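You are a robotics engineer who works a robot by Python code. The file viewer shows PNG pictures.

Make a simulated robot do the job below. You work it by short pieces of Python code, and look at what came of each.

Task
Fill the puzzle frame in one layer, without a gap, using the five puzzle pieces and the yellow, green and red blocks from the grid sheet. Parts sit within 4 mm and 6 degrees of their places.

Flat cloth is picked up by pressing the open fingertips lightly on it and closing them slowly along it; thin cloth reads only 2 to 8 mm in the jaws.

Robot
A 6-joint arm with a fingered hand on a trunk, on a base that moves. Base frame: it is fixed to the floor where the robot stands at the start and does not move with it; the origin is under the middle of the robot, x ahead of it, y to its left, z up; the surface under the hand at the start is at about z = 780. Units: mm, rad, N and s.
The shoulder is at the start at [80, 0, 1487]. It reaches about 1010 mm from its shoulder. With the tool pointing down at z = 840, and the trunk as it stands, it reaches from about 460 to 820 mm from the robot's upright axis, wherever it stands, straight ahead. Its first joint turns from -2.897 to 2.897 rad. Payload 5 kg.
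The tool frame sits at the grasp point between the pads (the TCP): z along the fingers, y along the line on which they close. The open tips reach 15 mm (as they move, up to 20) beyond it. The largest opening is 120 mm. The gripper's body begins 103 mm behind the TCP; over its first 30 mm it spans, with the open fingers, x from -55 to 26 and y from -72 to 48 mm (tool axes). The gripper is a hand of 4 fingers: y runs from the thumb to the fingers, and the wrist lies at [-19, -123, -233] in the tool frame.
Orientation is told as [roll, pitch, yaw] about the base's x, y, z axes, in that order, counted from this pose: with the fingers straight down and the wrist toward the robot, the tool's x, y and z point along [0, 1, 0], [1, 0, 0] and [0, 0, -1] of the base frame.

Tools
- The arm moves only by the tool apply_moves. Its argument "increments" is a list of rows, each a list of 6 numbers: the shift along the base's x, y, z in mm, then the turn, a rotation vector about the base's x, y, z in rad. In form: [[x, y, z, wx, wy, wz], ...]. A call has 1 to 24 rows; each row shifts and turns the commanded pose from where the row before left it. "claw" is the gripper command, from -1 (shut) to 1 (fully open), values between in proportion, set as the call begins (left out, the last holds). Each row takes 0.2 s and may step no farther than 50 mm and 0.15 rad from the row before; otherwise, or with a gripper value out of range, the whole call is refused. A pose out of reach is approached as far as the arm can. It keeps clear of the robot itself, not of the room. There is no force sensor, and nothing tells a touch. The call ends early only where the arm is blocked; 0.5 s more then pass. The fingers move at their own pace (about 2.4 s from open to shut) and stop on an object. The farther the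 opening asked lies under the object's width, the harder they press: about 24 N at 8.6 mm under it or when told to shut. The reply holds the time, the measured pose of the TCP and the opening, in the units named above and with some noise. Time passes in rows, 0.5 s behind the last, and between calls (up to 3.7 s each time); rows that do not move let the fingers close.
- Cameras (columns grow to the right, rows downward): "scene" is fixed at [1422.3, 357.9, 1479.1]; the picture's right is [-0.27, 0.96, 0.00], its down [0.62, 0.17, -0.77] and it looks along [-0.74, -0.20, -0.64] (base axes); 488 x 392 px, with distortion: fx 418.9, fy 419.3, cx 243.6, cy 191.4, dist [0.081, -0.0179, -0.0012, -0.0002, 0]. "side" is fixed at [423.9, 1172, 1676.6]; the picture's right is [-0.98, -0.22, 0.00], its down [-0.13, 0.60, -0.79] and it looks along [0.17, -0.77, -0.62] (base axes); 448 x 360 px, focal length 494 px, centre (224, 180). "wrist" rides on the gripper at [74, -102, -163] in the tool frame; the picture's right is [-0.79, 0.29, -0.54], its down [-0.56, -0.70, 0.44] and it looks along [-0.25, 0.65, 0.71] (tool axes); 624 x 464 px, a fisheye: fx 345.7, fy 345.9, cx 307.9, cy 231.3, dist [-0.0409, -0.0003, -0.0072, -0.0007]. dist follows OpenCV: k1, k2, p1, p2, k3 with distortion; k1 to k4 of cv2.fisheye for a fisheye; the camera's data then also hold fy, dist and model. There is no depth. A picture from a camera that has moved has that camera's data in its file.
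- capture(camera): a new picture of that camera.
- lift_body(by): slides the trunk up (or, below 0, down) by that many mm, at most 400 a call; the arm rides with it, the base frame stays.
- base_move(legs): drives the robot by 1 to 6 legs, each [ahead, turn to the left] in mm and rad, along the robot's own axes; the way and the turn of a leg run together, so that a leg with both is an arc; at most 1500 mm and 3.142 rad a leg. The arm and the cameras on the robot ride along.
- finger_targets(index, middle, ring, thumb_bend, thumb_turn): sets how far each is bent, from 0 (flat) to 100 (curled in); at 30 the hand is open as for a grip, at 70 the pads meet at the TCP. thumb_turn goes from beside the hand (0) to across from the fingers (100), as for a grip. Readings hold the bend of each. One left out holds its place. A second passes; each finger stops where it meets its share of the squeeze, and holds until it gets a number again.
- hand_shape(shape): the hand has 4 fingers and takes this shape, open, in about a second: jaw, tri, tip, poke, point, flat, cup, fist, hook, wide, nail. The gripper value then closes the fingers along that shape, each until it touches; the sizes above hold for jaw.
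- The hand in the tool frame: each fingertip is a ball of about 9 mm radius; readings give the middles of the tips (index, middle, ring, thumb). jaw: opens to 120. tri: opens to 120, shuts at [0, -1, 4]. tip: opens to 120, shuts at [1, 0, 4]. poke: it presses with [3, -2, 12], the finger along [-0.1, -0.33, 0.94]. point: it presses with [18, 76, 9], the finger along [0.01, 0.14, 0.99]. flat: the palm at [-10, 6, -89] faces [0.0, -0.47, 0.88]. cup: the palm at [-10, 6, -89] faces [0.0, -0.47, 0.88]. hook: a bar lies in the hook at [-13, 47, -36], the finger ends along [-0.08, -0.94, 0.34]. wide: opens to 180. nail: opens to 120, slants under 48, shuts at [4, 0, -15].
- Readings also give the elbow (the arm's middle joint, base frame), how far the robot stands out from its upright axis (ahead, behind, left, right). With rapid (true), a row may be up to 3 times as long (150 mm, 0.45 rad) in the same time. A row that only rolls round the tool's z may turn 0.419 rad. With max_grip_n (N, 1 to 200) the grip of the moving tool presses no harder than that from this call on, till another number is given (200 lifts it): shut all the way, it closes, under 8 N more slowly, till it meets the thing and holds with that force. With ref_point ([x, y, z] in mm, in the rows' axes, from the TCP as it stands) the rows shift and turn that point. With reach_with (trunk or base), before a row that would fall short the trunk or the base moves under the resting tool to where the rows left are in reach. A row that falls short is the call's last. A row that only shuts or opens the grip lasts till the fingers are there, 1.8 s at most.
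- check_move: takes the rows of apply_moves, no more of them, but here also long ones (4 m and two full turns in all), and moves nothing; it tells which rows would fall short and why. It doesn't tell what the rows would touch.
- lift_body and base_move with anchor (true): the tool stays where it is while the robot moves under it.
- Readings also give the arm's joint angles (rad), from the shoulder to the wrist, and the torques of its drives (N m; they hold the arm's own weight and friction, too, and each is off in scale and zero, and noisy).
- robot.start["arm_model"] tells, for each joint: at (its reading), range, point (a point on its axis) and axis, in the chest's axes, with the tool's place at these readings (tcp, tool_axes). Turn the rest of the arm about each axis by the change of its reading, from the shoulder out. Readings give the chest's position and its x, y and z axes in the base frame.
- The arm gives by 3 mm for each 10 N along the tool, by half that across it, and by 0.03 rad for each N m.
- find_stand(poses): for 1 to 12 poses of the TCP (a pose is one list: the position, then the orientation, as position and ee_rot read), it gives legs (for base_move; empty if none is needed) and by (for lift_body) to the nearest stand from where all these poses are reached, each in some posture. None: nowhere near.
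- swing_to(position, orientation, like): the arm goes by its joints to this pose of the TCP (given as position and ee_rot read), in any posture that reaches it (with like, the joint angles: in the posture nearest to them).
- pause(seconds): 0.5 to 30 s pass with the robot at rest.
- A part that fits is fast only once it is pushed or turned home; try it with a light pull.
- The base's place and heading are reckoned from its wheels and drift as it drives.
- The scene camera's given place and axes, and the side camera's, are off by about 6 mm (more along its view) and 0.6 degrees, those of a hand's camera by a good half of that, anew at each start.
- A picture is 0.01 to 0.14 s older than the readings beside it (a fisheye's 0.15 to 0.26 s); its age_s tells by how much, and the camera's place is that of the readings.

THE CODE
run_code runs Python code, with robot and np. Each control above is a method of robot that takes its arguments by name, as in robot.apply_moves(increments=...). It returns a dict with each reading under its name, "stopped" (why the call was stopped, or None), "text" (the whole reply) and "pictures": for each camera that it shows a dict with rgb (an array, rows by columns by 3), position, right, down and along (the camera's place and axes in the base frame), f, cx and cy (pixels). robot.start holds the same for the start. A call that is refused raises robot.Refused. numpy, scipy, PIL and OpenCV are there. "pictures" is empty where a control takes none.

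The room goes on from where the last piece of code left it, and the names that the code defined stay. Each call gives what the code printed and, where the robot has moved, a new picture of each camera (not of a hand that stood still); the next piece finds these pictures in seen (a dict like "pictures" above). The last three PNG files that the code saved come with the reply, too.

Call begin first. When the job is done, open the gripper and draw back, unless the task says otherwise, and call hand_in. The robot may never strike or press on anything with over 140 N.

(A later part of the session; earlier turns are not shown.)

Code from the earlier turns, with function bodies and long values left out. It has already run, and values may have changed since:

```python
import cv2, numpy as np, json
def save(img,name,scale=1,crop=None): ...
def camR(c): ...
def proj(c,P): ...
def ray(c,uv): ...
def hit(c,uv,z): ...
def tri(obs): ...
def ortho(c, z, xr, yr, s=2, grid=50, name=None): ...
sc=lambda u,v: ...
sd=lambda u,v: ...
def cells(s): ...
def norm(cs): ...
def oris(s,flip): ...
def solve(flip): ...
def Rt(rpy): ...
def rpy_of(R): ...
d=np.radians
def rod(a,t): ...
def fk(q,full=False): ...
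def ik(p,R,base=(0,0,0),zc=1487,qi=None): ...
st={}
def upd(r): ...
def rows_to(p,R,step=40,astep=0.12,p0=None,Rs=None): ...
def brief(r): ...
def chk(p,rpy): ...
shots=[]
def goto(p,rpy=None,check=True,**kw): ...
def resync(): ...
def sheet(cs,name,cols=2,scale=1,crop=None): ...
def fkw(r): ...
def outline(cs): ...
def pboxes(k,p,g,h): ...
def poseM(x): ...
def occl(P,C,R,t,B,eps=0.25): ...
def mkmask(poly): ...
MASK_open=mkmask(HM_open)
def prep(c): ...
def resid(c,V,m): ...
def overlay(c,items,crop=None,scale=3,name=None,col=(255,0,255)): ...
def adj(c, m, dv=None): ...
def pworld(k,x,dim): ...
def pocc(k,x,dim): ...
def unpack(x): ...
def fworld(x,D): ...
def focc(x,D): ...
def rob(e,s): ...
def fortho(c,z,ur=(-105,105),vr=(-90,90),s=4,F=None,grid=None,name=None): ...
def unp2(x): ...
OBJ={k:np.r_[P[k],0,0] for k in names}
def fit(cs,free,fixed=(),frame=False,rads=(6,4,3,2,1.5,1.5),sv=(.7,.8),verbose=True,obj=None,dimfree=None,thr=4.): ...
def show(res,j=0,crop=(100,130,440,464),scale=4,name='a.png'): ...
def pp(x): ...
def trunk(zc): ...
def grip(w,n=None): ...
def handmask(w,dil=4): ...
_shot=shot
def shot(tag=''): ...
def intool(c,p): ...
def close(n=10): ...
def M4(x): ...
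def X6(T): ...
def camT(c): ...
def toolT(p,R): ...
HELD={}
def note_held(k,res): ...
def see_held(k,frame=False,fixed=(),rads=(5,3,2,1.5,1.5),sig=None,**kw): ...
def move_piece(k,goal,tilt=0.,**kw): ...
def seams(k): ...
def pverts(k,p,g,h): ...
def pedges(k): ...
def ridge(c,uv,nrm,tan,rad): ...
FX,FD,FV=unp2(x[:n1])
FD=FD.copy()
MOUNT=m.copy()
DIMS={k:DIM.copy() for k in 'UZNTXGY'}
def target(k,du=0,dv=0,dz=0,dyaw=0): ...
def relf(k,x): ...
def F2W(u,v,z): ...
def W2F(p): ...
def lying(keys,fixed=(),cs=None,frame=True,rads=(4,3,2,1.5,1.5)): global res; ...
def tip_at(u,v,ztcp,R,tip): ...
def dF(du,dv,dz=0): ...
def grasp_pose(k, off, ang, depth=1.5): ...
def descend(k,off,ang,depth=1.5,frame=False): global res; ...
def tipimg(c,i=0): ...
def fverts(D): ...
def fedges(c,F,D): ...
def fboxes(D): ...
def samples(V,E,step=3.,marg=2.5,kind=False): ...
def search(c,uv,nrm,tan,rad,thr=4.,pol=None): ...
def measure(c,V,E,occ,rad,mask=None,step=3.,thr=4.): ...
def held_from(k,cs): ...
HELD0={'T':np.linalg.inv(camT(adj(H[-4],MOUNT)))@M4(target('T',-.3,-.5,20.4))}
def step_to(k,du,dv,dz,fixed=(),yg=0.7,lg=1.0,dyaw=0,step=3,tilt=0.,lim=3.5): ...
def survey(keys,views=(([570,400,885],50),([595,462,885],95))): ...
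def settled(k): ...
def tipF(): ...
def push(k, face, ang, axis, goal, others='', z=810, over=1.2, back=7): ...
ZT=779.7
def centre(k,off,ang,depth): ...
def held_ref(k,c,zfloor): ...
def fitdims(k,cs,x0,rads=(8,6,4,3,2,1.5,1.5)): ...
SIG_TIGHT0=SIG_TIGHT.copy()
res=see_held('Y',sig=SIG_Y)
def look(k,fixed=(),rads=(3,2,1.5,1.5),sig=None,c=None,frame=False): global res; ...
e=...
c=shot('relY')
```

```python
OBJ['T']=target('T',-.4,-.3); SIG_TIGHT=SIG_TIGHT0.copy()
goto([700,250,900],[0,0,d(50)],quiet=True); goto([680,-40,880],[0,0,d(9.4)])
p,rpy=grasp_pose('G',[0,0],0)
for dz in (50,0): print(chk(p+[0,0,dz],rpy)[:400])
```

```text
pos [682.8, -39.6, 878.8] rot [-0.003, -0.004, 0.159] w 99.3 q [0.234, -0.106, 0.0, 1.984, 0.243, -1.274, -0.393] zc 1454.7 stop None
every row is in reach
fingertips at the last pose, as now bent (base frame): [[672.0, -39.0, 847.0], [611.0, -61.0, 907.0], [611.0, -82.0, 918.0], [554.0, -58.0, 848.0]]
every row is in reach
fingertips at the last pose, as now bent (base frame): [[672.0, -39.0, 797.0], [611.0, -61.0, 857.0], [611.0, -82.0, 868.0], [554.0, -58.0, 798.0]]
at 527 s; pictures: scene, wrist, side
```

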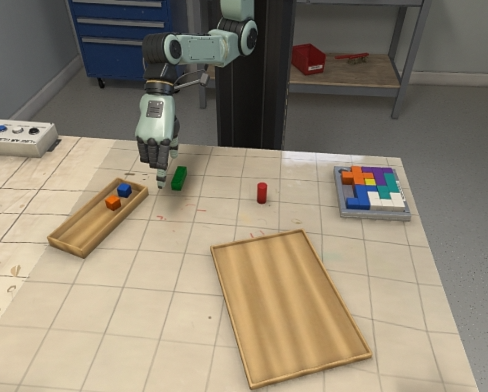

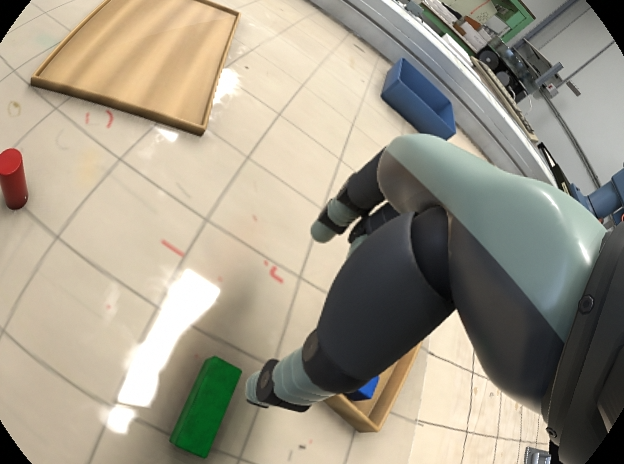

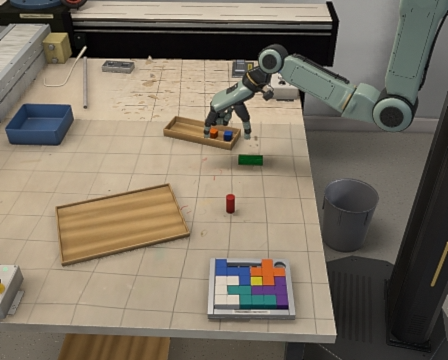

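```python
grip(91); goto(p+[0,0,50],rpy); lying('G',frame=False)
descend('G',[0,0],0,depth=0.8); centre('G',[0,0],0,0.8); lying('G',frame=False); note_held('G',res); print(st['p'],st['cp'],fkw(st['r'])[0])
close(9); res=see_held('G',sig=np.array([5,5,.4,d(5),d(.5),d(.5)])); held_ref('G',shots[-1],ZT)
goto(st['cp']+[0,0,12],step=4); res=see_held('G',sig=SIG_TIGHT)
goto(st['cp']+[0,0,40],step=15); res=see_held('G',sig=SIG_TIGHT); show(res);
```

```text
w 93.4 [0.4, 55.0, 4.4] [0.1, -54.5, 3.8] None
pos [614.1, -49.2, 852.0] rot [-0.005, -0.004, 0.159] w 93.3 q [0.33, -0.279, 0.0, 2.054, 0.307, -1.197, -0.518] zc 1455.3 stop None
0G:n129/0.50 dv [[-0.0, -0.0, 0.0, 0.0, -0.0, -0.0]]
   LIES G [611.47 -48.17 779.22   9.34  -0.09   0.01]
bias [ 2.986 -0.176 -0.5  ]
pos [612.5, -48.3, 822.7] rot [-0.005, -0.003, 0.159] w 93.3 q [0.328, -0.283, 0.0, 1.97, 0.318, -1.115, -0.546] zc 1455.6 stop None
0G:n121/0.56 dv [[0.0, 0.0, 0.0, 0.0, -0.0, -0.0]]
   LIES G [610.09 -48.72 779.22   9.53  -0.09   0.  ]
would fall short: row 1 (row 1: the arm would meet the robot's body; short by 16.0 mm and 0.0 rad; the last pose is in reach with the trunk moved by 50.0 mm; with reach_with the robot looks for a place from which the rows are in reach)
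fingertips at the last pose, as now bent (base frame): [[663.0, -39.0, 798.0], [608.0, -61.0, 859.0], [607.0, -82.0, 868.0], [555.0, -57.0, 799.0]]
Traceback (most recent call last):
  File "code75", line 3, in <module>
    descend('G',[0,0],0,depth=0.8); centre('G',[0,0],0,0.8); lying('G',frame=False); note_held('G',res); print(st['p'],st['cp'],fkw(st['r'])[0])
    ~~~~~~~^^^^^^^^^^^^^^^^^^^^^^^
  File "code35", line 10, in descend
    bias=(st['p']-st['cp']+bias)/2; goto(p-bias,rpy,step=5); lying(k,frame=frame); p,rpy=grasp_pose(k,off,ang,depth)
                                    ~~~~^^^^^^^^^^^^^^^^^^^
  File "code8", line 8, in goto
    if not t.startswith('every row'): print(t); raise RuntimeError('not in reach')
                                                ^^^^^^^^^^^^^^^^^^^^^^^^^^^^^^^^^^
RuntimeError: not in reach
at 532 s; pictures: scene, wrist, side
```

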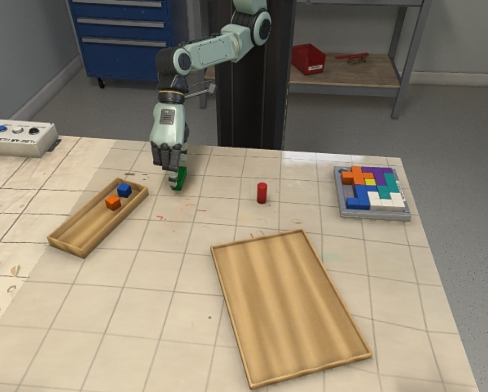

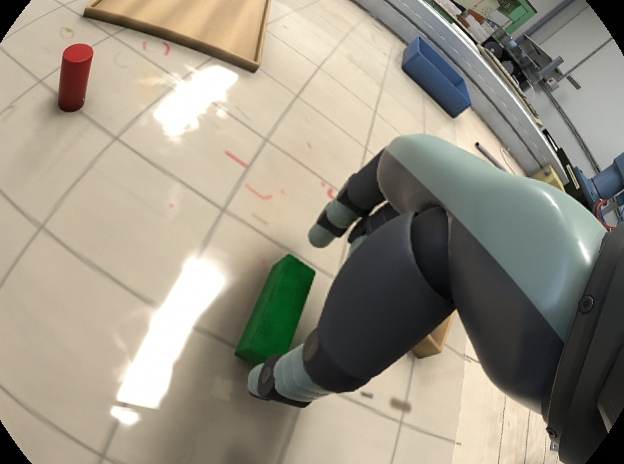

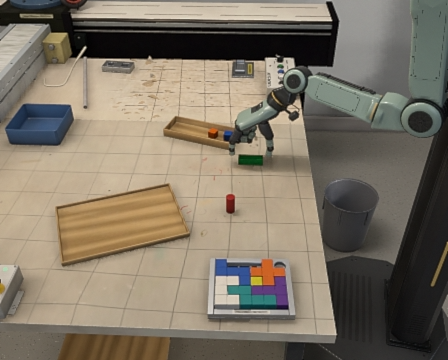

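```python
r=robot.lift_body(by=70); resync(); brief(st['r'])
p,rpy=grasp_pose('G',[0,0],0)
for dx in (0,-6): print(chk(p+[dx,0,0],rpy)[:200])
goto(p+[0,0,45],rpy); lying('G',frame=False)
descend('G',[0,0],0,depth=0.8); centre('G',[0,0],0,0.8); lying('G',frame=False); note_held('G',res); print(st['p'],st['cp'],fkw(st['r'])[0]); show(res);
```

```text
pos [612.1, -49.3, 891.6] rot [-0.005, -0.003, 0.159] w 93.3 q [0.328, -0.284, 0.0, 1.972, 0.318, -1.115, -0.546] zc 1524.9 stop None
every row is in reach
fingertips at the last pose, as now bent (base frame): [[664.0, -39.0, 798.0], [608.0, -60.0, 859.0], [608.0, -82.0, 868.0], [555.0, -57.0, 799.0]]
would fall short: row 1 (row 1: the arm would meet the robot's body; short by 85.0 mm and 0.0 rad; another posture of the arm reaches the last pose; with reach_with the robot looks for a place from wh
pos [611.3, -47.6, 849.7] rot [0.004, -0.002, 0.168] w 93.3 q [0.333, -0.274, 0.0, 1.84, 0.354, -1.011, -0.604] zc 1524.9 stop None
0G:n127/0.51 dv [[-0.0, -0.0, 0.0, 0.0, -0.0, -0.0]]
   LIES G [610.89 -48.11 779.2    9.28  -0.09   0.01]
bias [1.312 1.017 2.3  ]
pos [612.6, -48.7, 821.9] rot [0.004, -0.002, 0.168] w 93.3 q [0.335, -0.264, 0.0, 1.751, 0.374, -0.939, -0.641] zc 1524.9 stop None
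0G:n116/0.62 dv [[0.0, 0.0, 0.0, 0.0, -0.0, -0.0]]
   LIES G [608.72 -49.49 779.23   9.57  -0.09   0.01]
pos [607.0, -49.3, 803.7] rot [0.004, -0.002, 0.168] w 93.3 q [0.344, -0.262, 0.0, 1.693, 0.396, -0.888, -0.677] zc 1524.9 stop None
0G:n93/0.47 dv [[-0.0, -0.0, 0.0, 0.0, -0.0, -0.0]]
   LIES G [610.99 -49.11 779.5    9.08  -0.04   0.02]
pinch centre in tool [-0.599  4.051  0.206] yaw err -0.5453447747271728
pos [609.5, -50.3, 802.2] rot [0.004, -0.002, 0.168] w 93.3 q [0.344, -0.257, 0.0, 1.684, 0.396, -0.887, -0.677] zc 1524.9 stop None
0G:n90/0.47 dv [[0.0, 0.0, 0.0, 0.0, -0.0, 0.0]]
   LIES G [610.24 -49.16 779.51   8.95  -0.04   0.02]
[609.5 -50.2 802.2] [610.259 -49.938 802.065] [608.299 -48.551 801.806]
at 540 s; pictures: scene, wrist, side, a.png
```

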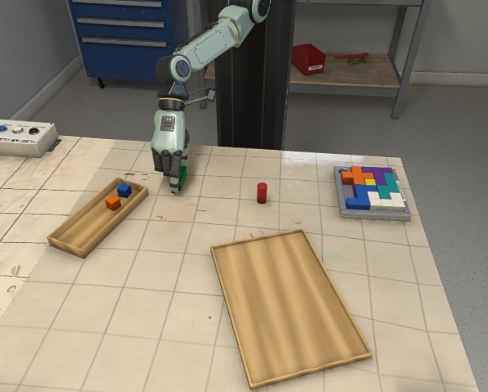

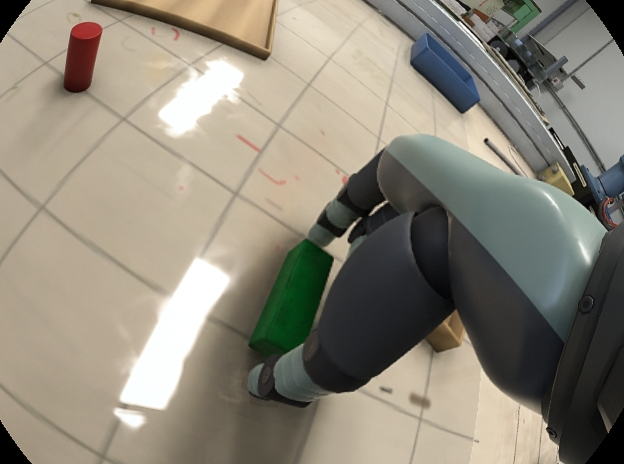

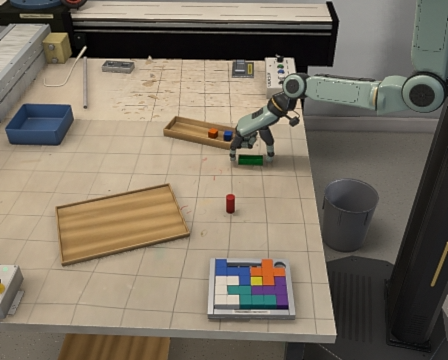

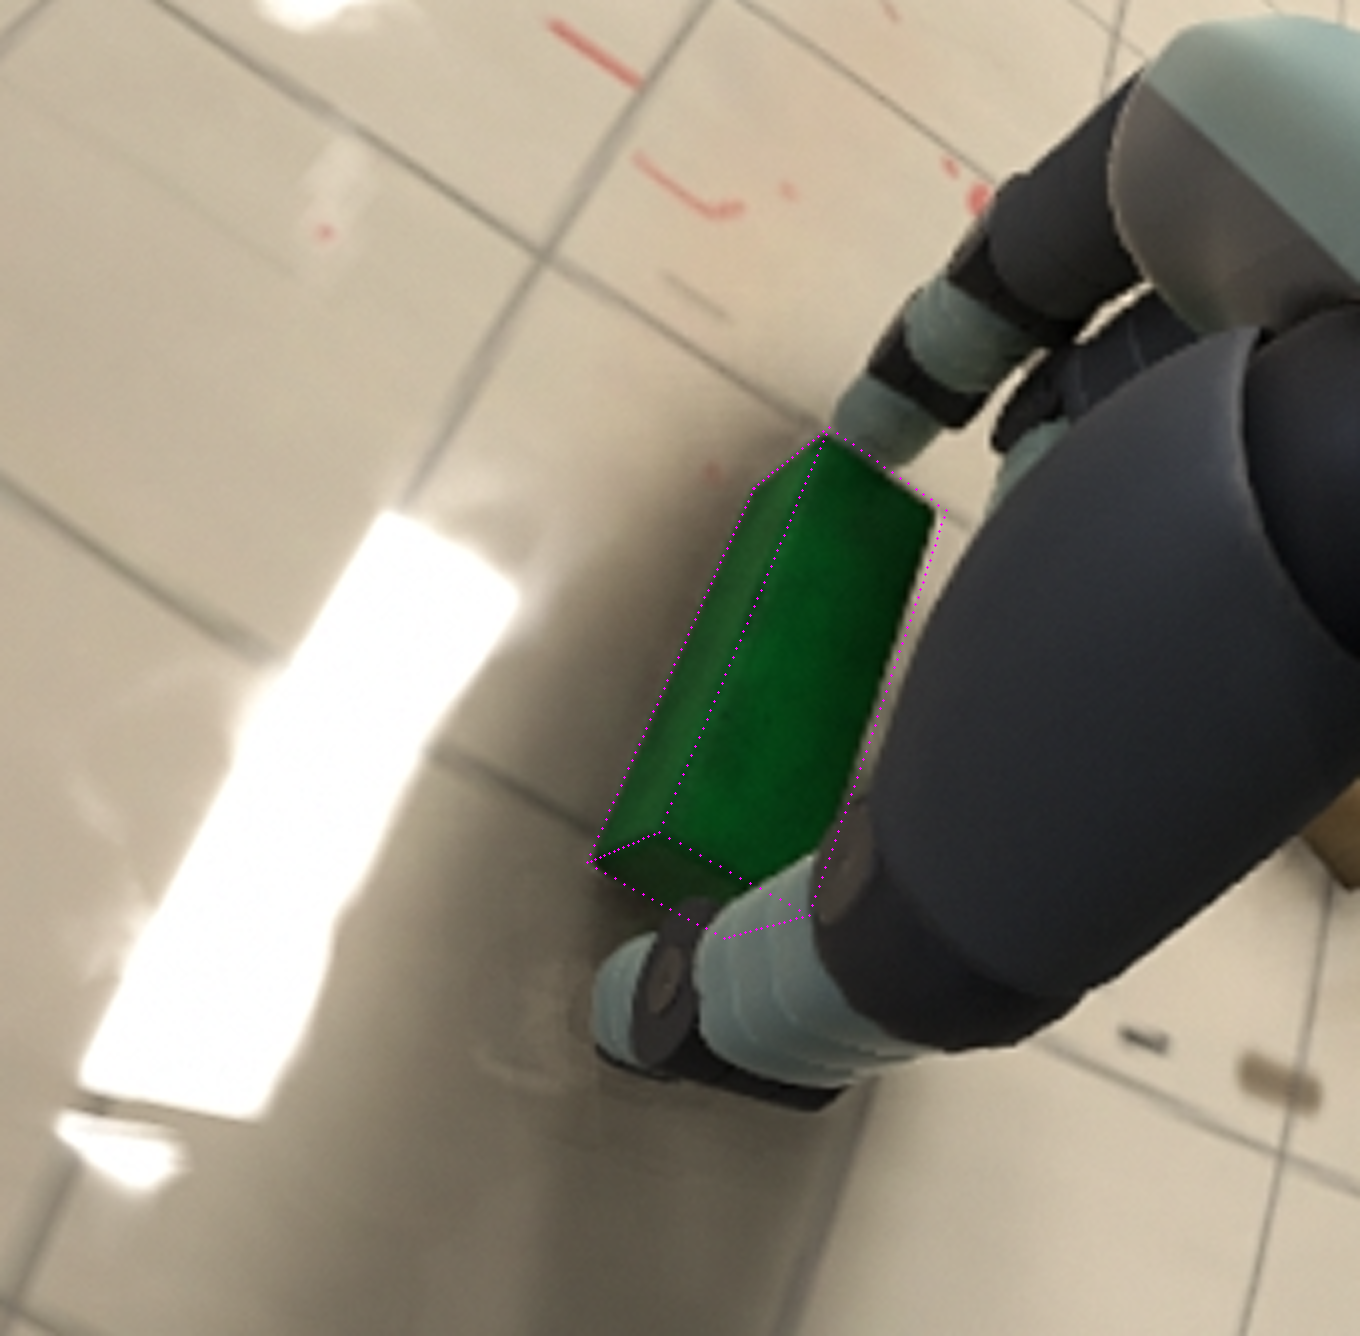

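```python
goto(st['cp']+[1,0,1.2],step=2)
def shot(tag=''):
    c=_shot(tag); c['mask']=handmask(c['rd']['width'],1) if c['rd']['shape']=='tip' else MASK_open; return c
DIMS['G']=np.array([25.2,0.45,23.9])
lying('G',frame=False); note_held('G',res)
close(9); res=see_held('G',sig=np.array([5,5,.4,d(5),d(.5),d(.5)])); held_ref('G',shots[-1],ZT+.3)
goto(st['cp']+[1,0,12],step=4); res=see_held('G',sig=SIG_TIGHT)
goto(st['cp']+[20,0,50],step=15); goto([700,0,890],step=25); res=see_held('G',sig=SIG_TIGHT); show(res,name='b.png')
goto([710,250,890],step=25); trunk(1455); goto([620,380,885],[0,0,d(11.6)],step=25); res=see_held('G',sig=SIG_TIGHT); print(pp(X6(np.linalg.inv(HELD0['G'])@HELD['G'])))
OBJ['G']=X6(camT(adj(shots[-1],MOUNT))@HELD0['G'])
move_piece('G',target('G',dz=50),step=25); e=look('G','TXNZUY',frame=True)
e=step_to('G',0,-.5,32,'TXNZUY',step=8); show(res,crop=(100,140,420,464));
```

```text
pos [611.6, -47.3, 802.0] rot [0.004, -0.002, 0.168] w 93.3 q [0.34, -0.255, 0.0, 1.686, 0.393, -0.888, -0.672] zc 1524.9 stop None
0G:n109/0.31 dv [[-0.0, 0.0, 0.0, 0.0, -0.0, -0.0]]
   LIES G [612.43 -49.8  779.41   9.43  -0.06   0.01]
w 72.0 [0.3, 46.5, 5.0] [-0.5, -43.9, 4.7] None
0G:n115/0.21 dv [[-0.0, -0.0, 0.0, 0.0, -0.0, -0.0]]
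G [614.58 -49.58 779.14   9.3   -0.91   0.13] sd [0.37 0.11 0.34 0.18 0.33 0.39] slip [ 2.13 -0.01 -0.23 -0.13 -0.82  0.23] w 72.0
0G:n115/0.30 dv [[0.0, -0.0, 0.0, 0.0, -0.0, -0.0]]
ref [613.98 -49.32 779.91   9.28  -0.58   0.09]
pos [611.6, -49.4, 815.5] rot [0.004, -0.002, 0.168] w 72.0 q [0.342, -0.26, 0.0, 1.728, 0.382, -0.922, -0.654] zc 1524.9 stop None
0G:n115/0.21 dv [[-0.0, -0.0, 0.0, 0.0, -0.0, 0.0]]
G [614.19 -48.76 791.73   9.21  -0.94   0.18] sd [0.3  0.12 0.23 0.18 0.29 0.23] slip [ 0.03 -0.   -0.11 -0.15 -0.31  0.14] w 72.0
pos [632.5, -50.8, 865.1] rot [0.004, -0.002, 0.168] w 72.0 q [0.319, -0.229, 0.0, 1.85, 0.333, -1.058, -0.565] zc 1524.9 stop None
pos [697.5, -1.1, 890.8] rot [0.003, 0.001, 0.169] w 72.0 q [0.113, -0.096, 0.0, 1.805, 0.19, -1.093, -0.316] zc 1524.9 stop None
0G:n116/0.30 dv [[-0.0, 0.0, 0.0, 0.0, -0.0, 0.0]]
G [700.66   0.58 868.06   9.11  -1.36   0.46] sd [0.29 0.1  0.23 0.15 0.26 0.23] slip [ 0.05 -0.13 -0.12 -0.04 -0.26  0.13] w 72.0
pos [708.5, 250.8, 890.4] rot [0.003, 0.001, 0.169] w 72.0 q [-0.546, 0.068, 0.0, 1.623, -0.251, -1.094, 0.426] zc 1524.9 stop None
trunk [161.8, -1.3, 1455.1] None [-0.8 -0.6  1. ]
pos [619.1, 380.9, 884.3] rot [0.001, 0.004, 0.197] w 72.0 q [-0.911, 0.131, 0.0, 1.728, -0.414, -1.36, 0.698] zc 1455.1 stop None
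0G:n114/0.30 dv [[-0.0, 0.0, 0.0, 0.0, -0.0, -0.0]]
G [622.46 382.19 860.84  10.98  -1.65   0.49] sd [0.27 0.1  0.23 0.17 0.27 0.23] slip [ 0.01 -0.07 -0.07  0.13 -0.29  0.11] w 72.0
[ 0.09 -0.2  -0.3  -0.06 -0.86  0.39]
pos [547.4, 386.8, 860.1] rot [0.003, 0.002, 0.206] w 72.0 q [-1.065, 0.033, 0.0, 1.775, -0.48, -1.375, 0.848] zc 1455.1 stop None
0G:n113/0.25 dv [[0.0, 0.0, 0.0, 0.0, -0.0, 0.0]]
   REL G [-0.1  -1.08 50.18 -0.15 -1.08  0.56] in-hand [-0.2  -0.01 -0.12 -0.02 -0.44  0.15] w 72.0 dv [ 0.3  0.9 -0.4  0.   0.2  1.3] T[0.1 0.5 1. ] X[-0.  -0.3 -0.4] N[-0.2 -0.1  0.8] Z[-0.7  0.7  2.1] U[-0.9  0.1  0.7] Y[0.2 0.7 0.1]
0G:n111/0.20 dv [[0.0, -0.0, 0.0, 0.0, -0.0, 0.0]]
   REL G [-0.98  0.67 31.5   0.28 -0.96  0.57] in-hand [-0.27  0.12 -0.09 -0.12 -0.23  0.13] w 72.0 dv [ 0.4  0.7 -0.6  0.3  0.4  0.6] T[0.1 0.4 0.9] X[-0.  -0.3 -0.3] N[-0.4 -0.1  1.1] Z[-0.9  0.9  1.9] U[-1.1  0.   0.7] Y[0.  0.7 0.1]
   tcp [546.1, 388.1, 841.8] lag [-0.9  1.5 -1.5] tq [-0.8, 11.3, -0.1, 10.05, -0.81, 1.06, 0.1]
at 561 s; pictures: scene, wrist, side, b.png, a.png
```

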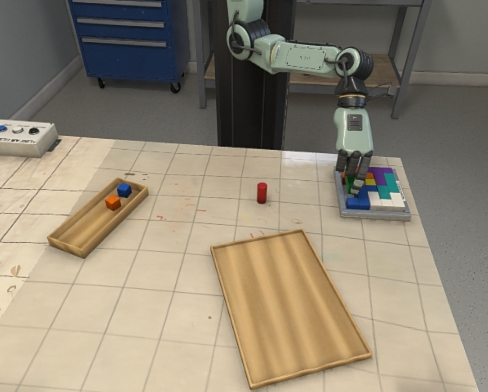

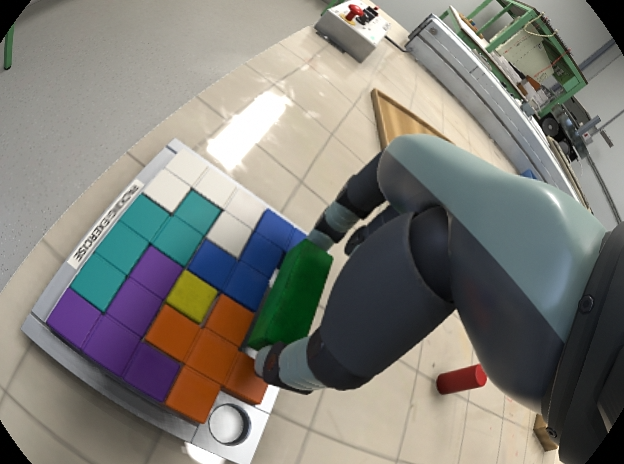

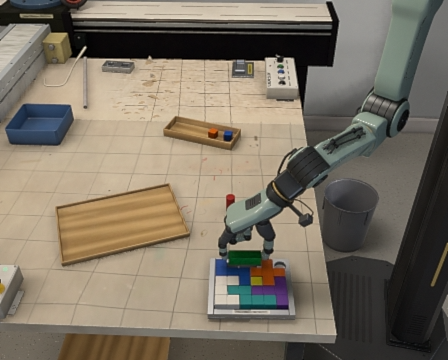

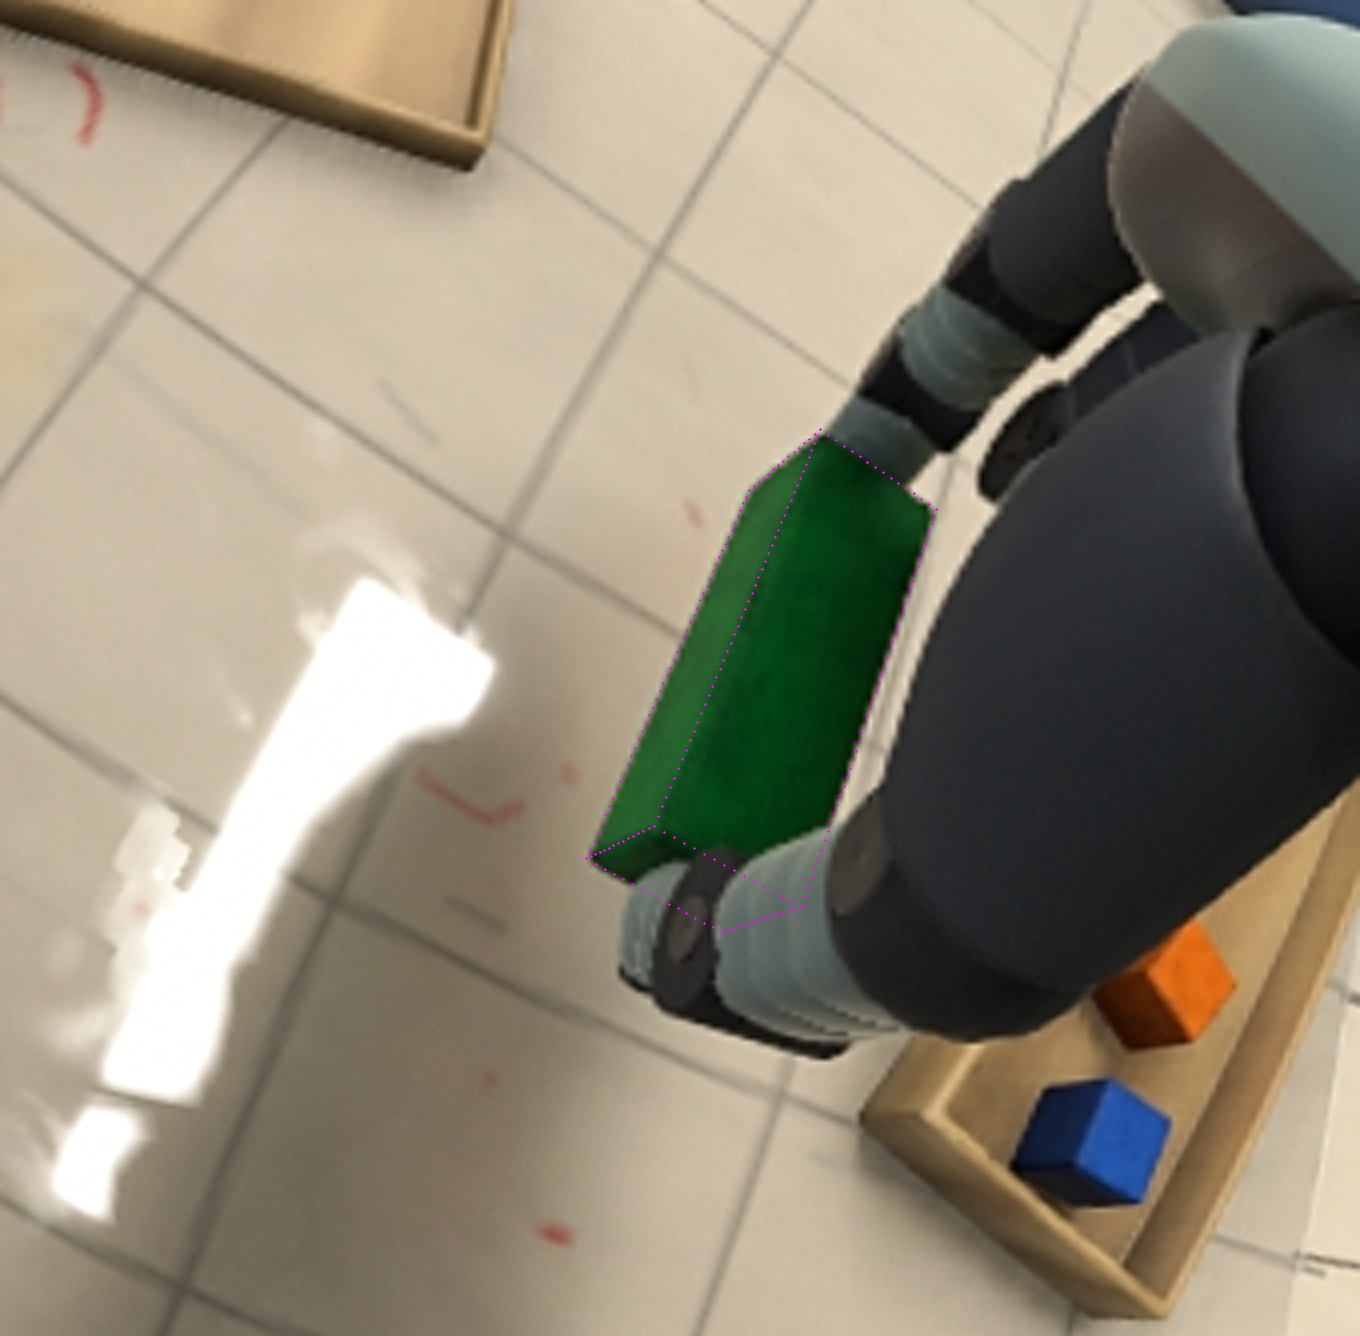

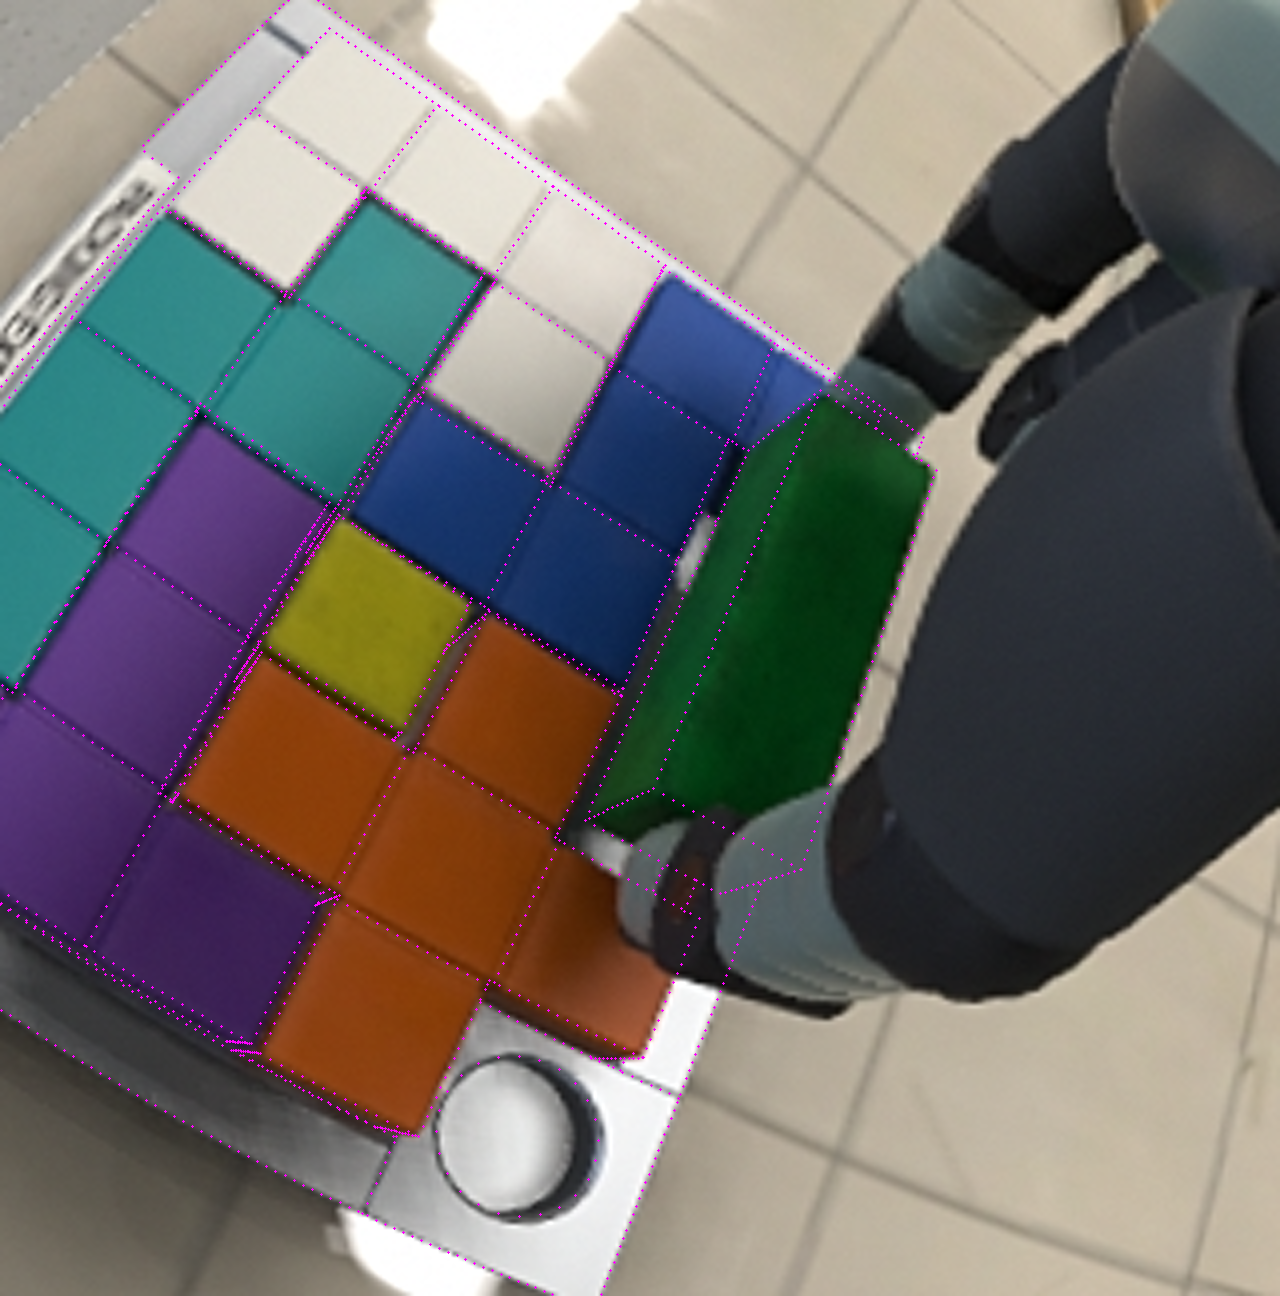

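```python
ALL='XNZUY'
e=step_to('G',0,-.6,27.5,ALL,lg=.8,yg=.5)
if not(-1.8<e[1]<.2): e=step_to('G',0,-.6,27,ALL,lg=.6,yg=0)
if -1.8<e[1]<.4 and abs(e[0])<2 and abs(e[3])<1:
    e=step_to('G',0,-.2,22.5,ALL,lg=.5,yg=0,step=2); e=step_to('G',0,.3,19.3,ALL,lg=.7,yg=0,step=2)
show(res,crop=(180,190,380,420),scale=5);
```

```text
0G:n111/0.21 dv [[0.0, 0.0, 0.0, 0.0, -0.0, 0.0]]
   REL G [-0.53 -0.06 28.07  0.19 -0.95  0.52] in-hand [-0.19  0.03 -0.09 -0.1  -0.26  0.13] w 72.0 dv [-0.2  0.3 -0.2  0.2  0.6  0.3] X[-0.  -0.1 -0.5] N[-0.2  0.1  1. ] Z[-0.7  0.9  1.9] U[-0.9  0.1  0.6] Y[0.1 0.9 0.1]
   tcp [547.2, 387.6, 838.8] lag [-0.8  1.8 -0.5] tq [-0.4, 10.82, 0.29, 10.06, -0.74, 0.94, 0.09]
0G:n111/0.19 dv [[-0.0, -0.0, 0.0, 0.0, -0.0, -0.0]]
   REL G [ 0.16 -0.68 21.89  0.3  -0.81  0.53] in-hand [ 0.07  0.12 -0.06 -0.08 -0.25  0.09] w 72.0 dv [ 1.1  0.6  0.3  0.3 -0.1 -0.2] X[-0.1 -0.2 -0.3] N[-0.3 -0.   1. ] Z[-0.5  1.1  1.7] U[-0.9  0.2  0.7] Y[0.  0.8 0. ]
   tcp [547.8, 387.9, 832.5] lag [-0.5  2.1 -1.3] tq [-0.67, 10.58, 0.01, 10.42, -0.76, 0.99, 0.09]
0G:n100/0.28 dv [[0.0, 0.0, 0.0, 0.0, -0.0, 0.0]]
   REL G [ 0.12  0.33 19.23  0.37 -0.91  0.53] in-hand [-0.15 -0.04 -0.14  0.05 -0.29  0.1 ] w 72.0 dv [-1.1 -0.6 -0.1 -0.   0.8 -0. ] X[-0.  -0.2 -0.4] N[-0.3  0.1  1.1] Z[-0.7  1.1  1.7] U[-0.8  0.2  0.7] Y[0.1 0.8 0.1]
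   tcp [546.8, 388.0, 830.2] lag [-1.2  1.6 -1. ] tq [-0.61, 10.77, -0.29, 10.19, -0.79, 0.96, 0.11]
at 565 s; pictures: scene, wrist, side, a.png
```

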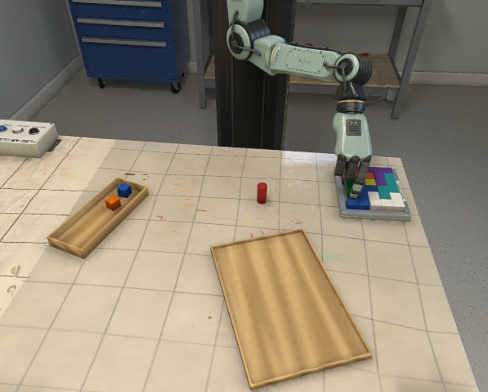

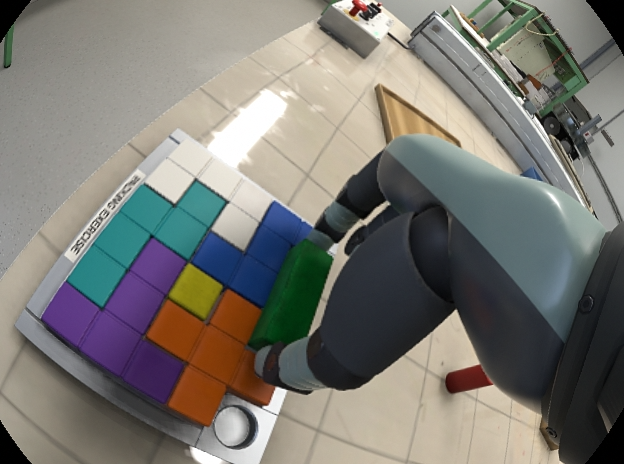

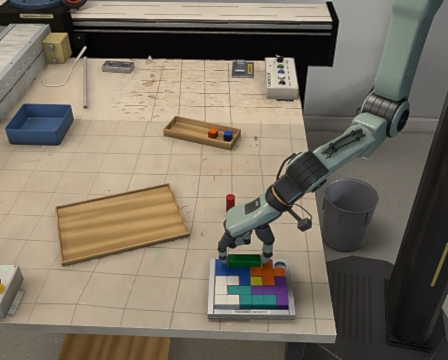

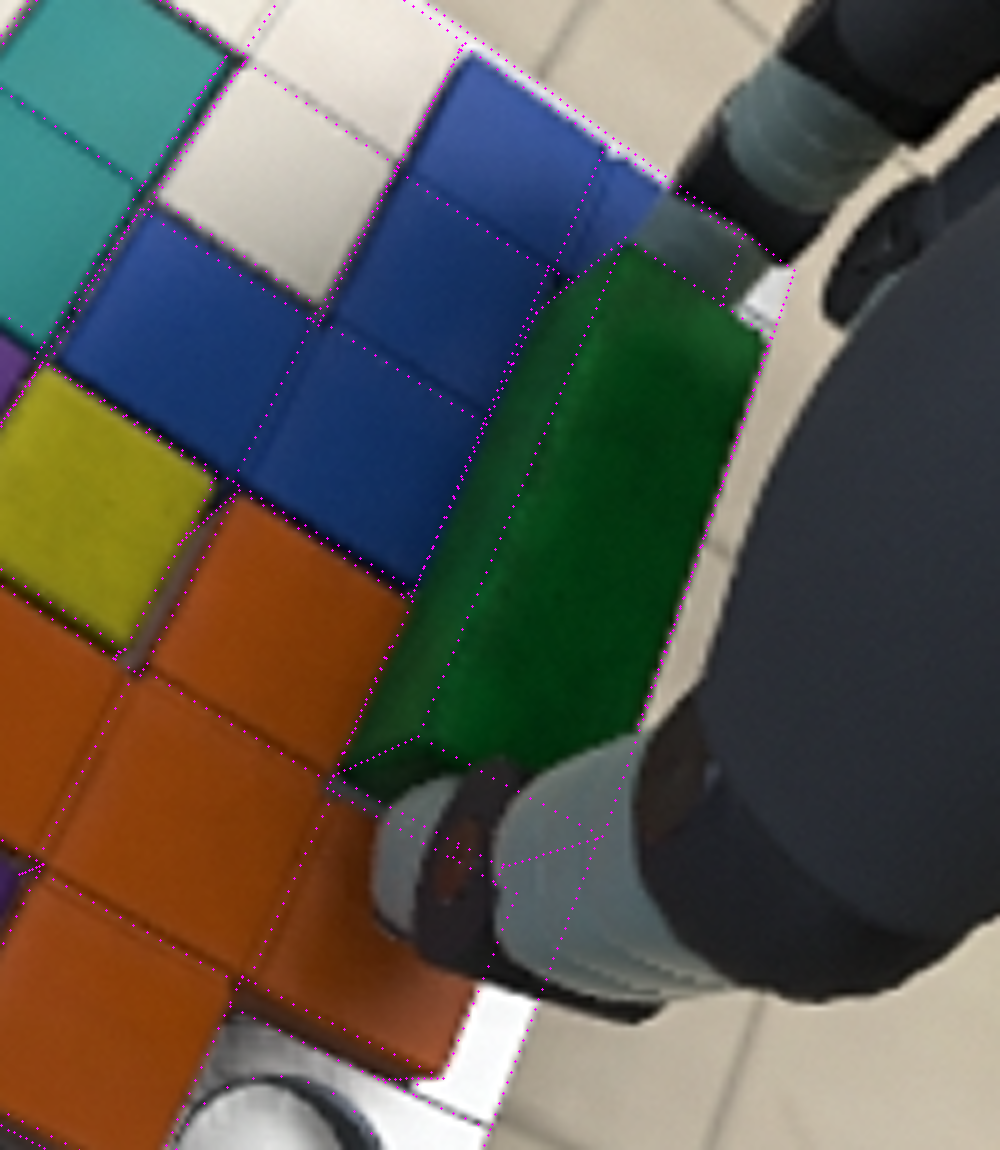

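```python
grip(88); settled('G'); goto(st['cp']+[0,0,20],step=5); goto(st['cp']+[0,0,30],step=20); grip(100); survey('TXNZUYG')
```

```text
w 91.0 [-0.2, 53.2, 4.7] [-0.5, -53.7, 4.5] None
pos [547.6, 387.9, 849.6] rot [0.001, 0.003, 0.214] w 91.0 q [-1.063, 0.033, 0.0, 1.744, -0.478, -1.34, 0.853] zc 1455.1 stop None
pos [547.8, 388.5, 879.1] rot [0.001, 0.003, 0.214] w 91.0 q [-1.061, 0.042, 0.0, 1.822, -0.469, -1.419, 0.813] zc 1455.1 stop None
w 102.4 [0.1, 59.3, 4.9] [0.0, -60.7, 4.3] None
0T:n140/0.65 0X:n135/0.46 0N:n175/0.62 0Z:n170/0.68 0U:n175/0.30 0Y:n31/0.33 0G:n94/0.63 0F:n258/0.19 1T:n170/0.60 1X:n140/0.48 1N:n166/0.52 1Z:n150/0.69 1U:n169/0.32 1Y:n33/0.28 1G:n52/0.56 1F:n294/0.23 dv [[-0.6, 0.4, 0.7, 0.2, -1.0, 0.7], [-0.5, -1.5, -1.4, -0.8, -0.7, 0.5]]
   LIES T [ 0.34 -1.47  1.02 -0.42  0.08  0.01]
   LIES X [-0.07 -0.31 -0.17 -0.65 -0.02 -0.  ]
   LIES N [-0.13 -0.38  0.01  1.07 -0.06 -0.06]
   LIES Z [-0.48  0.52 -0.15  1.9   0.04  0.03]
   LIES U [-0.85  0.06 -0.36  0.61 -0.05  0.01]
   LIES Y [ 0.2   0.58 -0.13 -0.32 -0.    0.01]
   LIES G [-0.55  1.31  0.56  1.34 -0.    0.02]
at 575 s; pictures: scene, wrist, side, a.png
```

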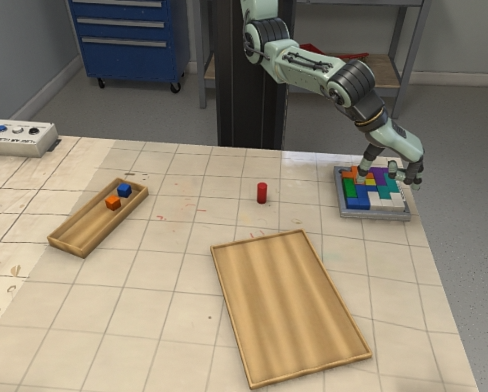

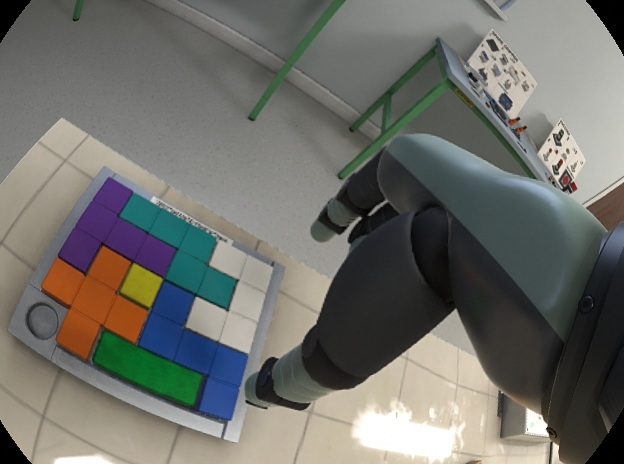

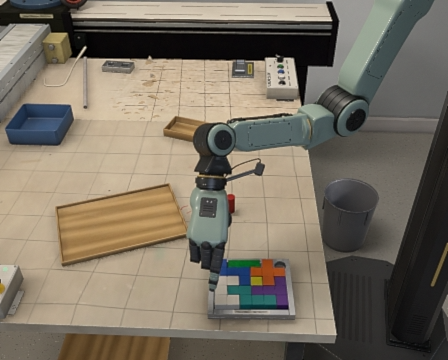

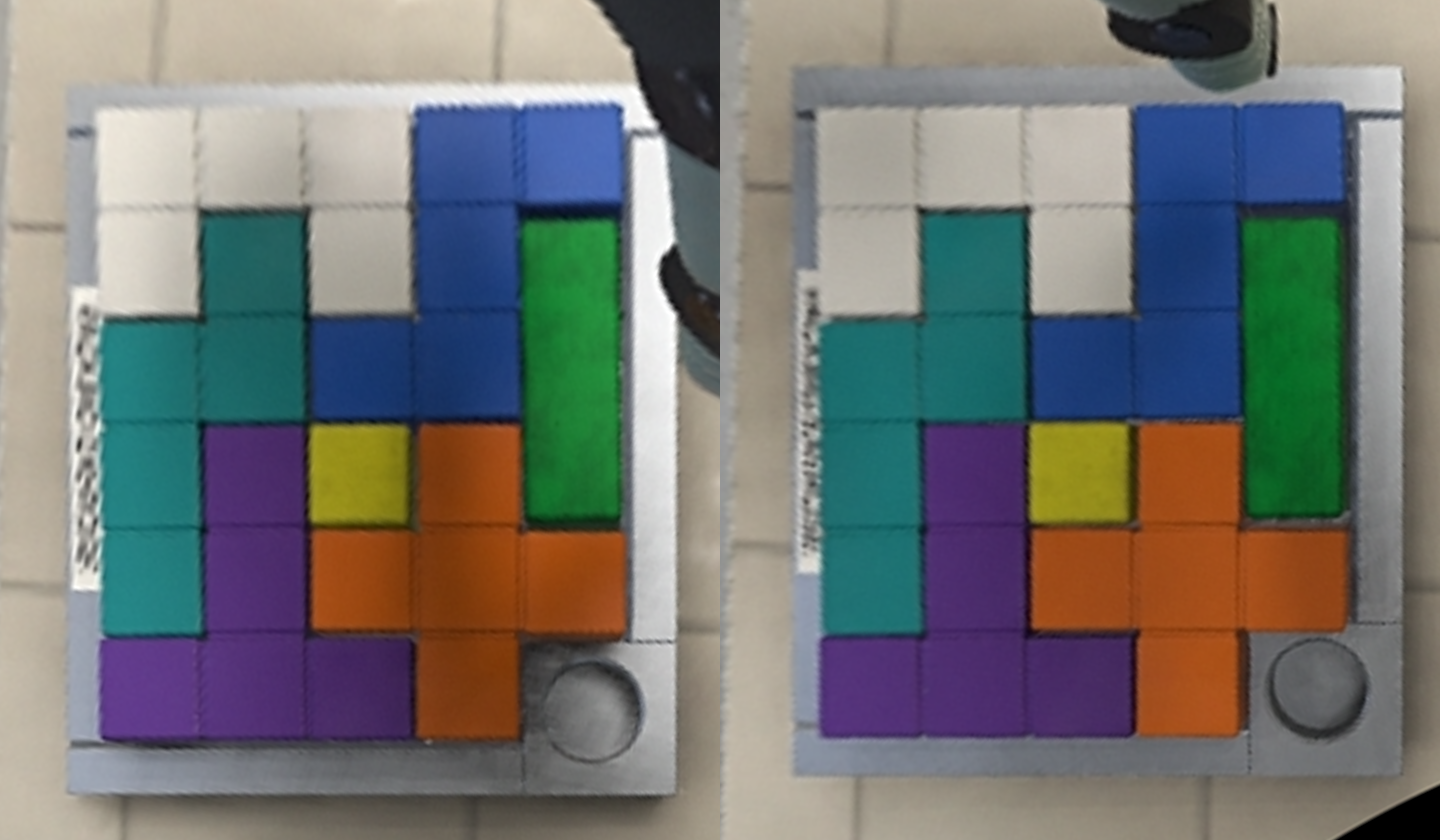

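```python
print(FX, FD, MOUNT)
print(shots[-1].keys())
for p,y in [((640,250,880),95),((680,185,880),10),((660,215,880),50),((625,185,828),10),((625,185,828),50),((625,185,828),90)]:
    try: print(p,y,chk(p,[0,0,d(y)]))
    except Exception as e: print(p,y,e)
```

```text
[np.float64(525.5260449901871), np.float64(438.0382564043464), np.float64(798.8577173721175), np.float64(0.20292566362808095)] [ 93.972  80.484  80.03   66.887  11.2   -53.757 -40.21  -71.3   -57.8    13.5   -40.1    40.26   71.193  79.555   2.251] [ 3.118  2.392 -0.753 -6.125  1.71  -0.657]
dict_keys(['position', 'right', 'down', 'along', 'f', 'cx', 'cy', 'fy', 'dist', 'model', 'age_s', 'rgb', 'tp', 'tR', 'tag', 'rd', 'mask', 'lin'])
(640, 250, 880) 95 every row is in reach
fingertips at the last pose, as now bent (base frame): [[636.0, 311.0, 873.0], [653.0, 249.0, 934.0], [675.0, 246.0, 944.0], [646.0, 191.0, 874.0]]
(680, 185, 880) 10 every row is in reach
fingertips at the last pose, as now bent (base frame): [[739.0, 197.0, 874.0], [679.0, 175.0, 935.0], [678.0, 153.0, 945.0], [621.0, 177.0, 875.0]]
(660, 215, 880) 50 every row is in reach
fingertips at the last pose, as now bent (base frame): [[699.0, 262.0, 873.0], [668.0, 206.0, 934.0], [680.0, 189.0, 944.0], [622.0, 170.0, 874.0]]
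(625, 185, 828) 10 every row is in reach
fingertips at the last pose, as now bent (base frame): [[684.0, 197.0, 822.0], [624.0, 175.0, 883.0], [623.0, 153.0, 893.0], [566.0, 177.0, 823.0]]
(625, 185, 828) 50 every row is in reach
fingertips at the last pose, as now bent (base frame): [[664.0, 232.0, 821.0], [633.0, 176.0, 882.0], [645.0, 159.0, 892.0], [587.0, 140.0, 822.0]]
(625, 185, 828) 90 every row is in reach
fingertips at the last pose, as now bent (base frame): [[626.0, 246.0, 821.0], [638.0, 183.0, 882.0], [659.0, 178.0, 892.0], [626.0, 126.0, 822.0]]
at 575 s; pictures: scene, wrist, side
```

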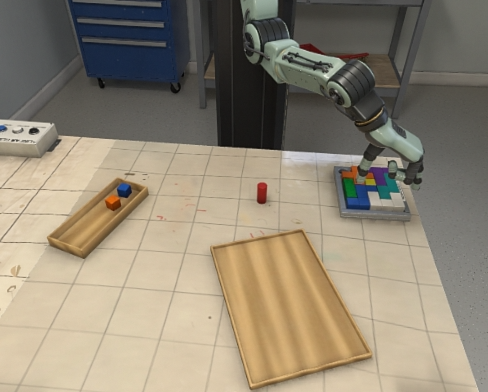

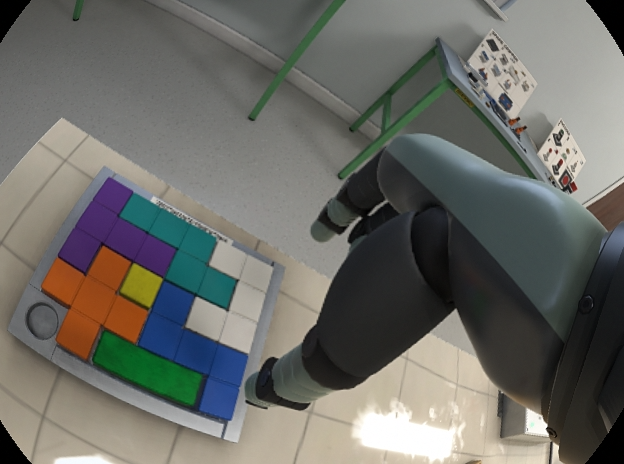

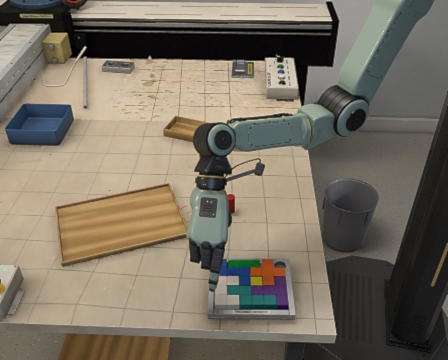

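```python
CS=[]
for p,y in [((625,215,885),90),((635,195,875),50),((640,185,875),10)]:
    goto(p,[0,0,d(y)]); robot.pause(seconds=0.6); CS.append(shot('red'))
sheet(CS,'a.png',cols=2)
```

```text
pos [623.9, 217.7, 882.9] rot [-0.001, -0.007, 1.57] w 102.4 q [-0.232, 0.093, 0.0, 1.766, 0.634, -1.662, -1.213] zc 1457.5 stop None
pos [636.3, 196.2, 872.0] rot [0.004, -0.001, 0.872] w 102.4 q [-0.269, -0.08, 0.0, 1.934, 0.363, -1.318, -0.597] zc 1457.0 stop None
pos [640.8, 186.2, 873.0] rot [-0.001, -0.002, 0.175] w 102.4 q [-0.483, -0.141, 0.0, 1.997, -0.195, -1.237, 0.314] zc 1457.0 stop None
at 583 s; pictures: scene, wrist, side, a.png
```

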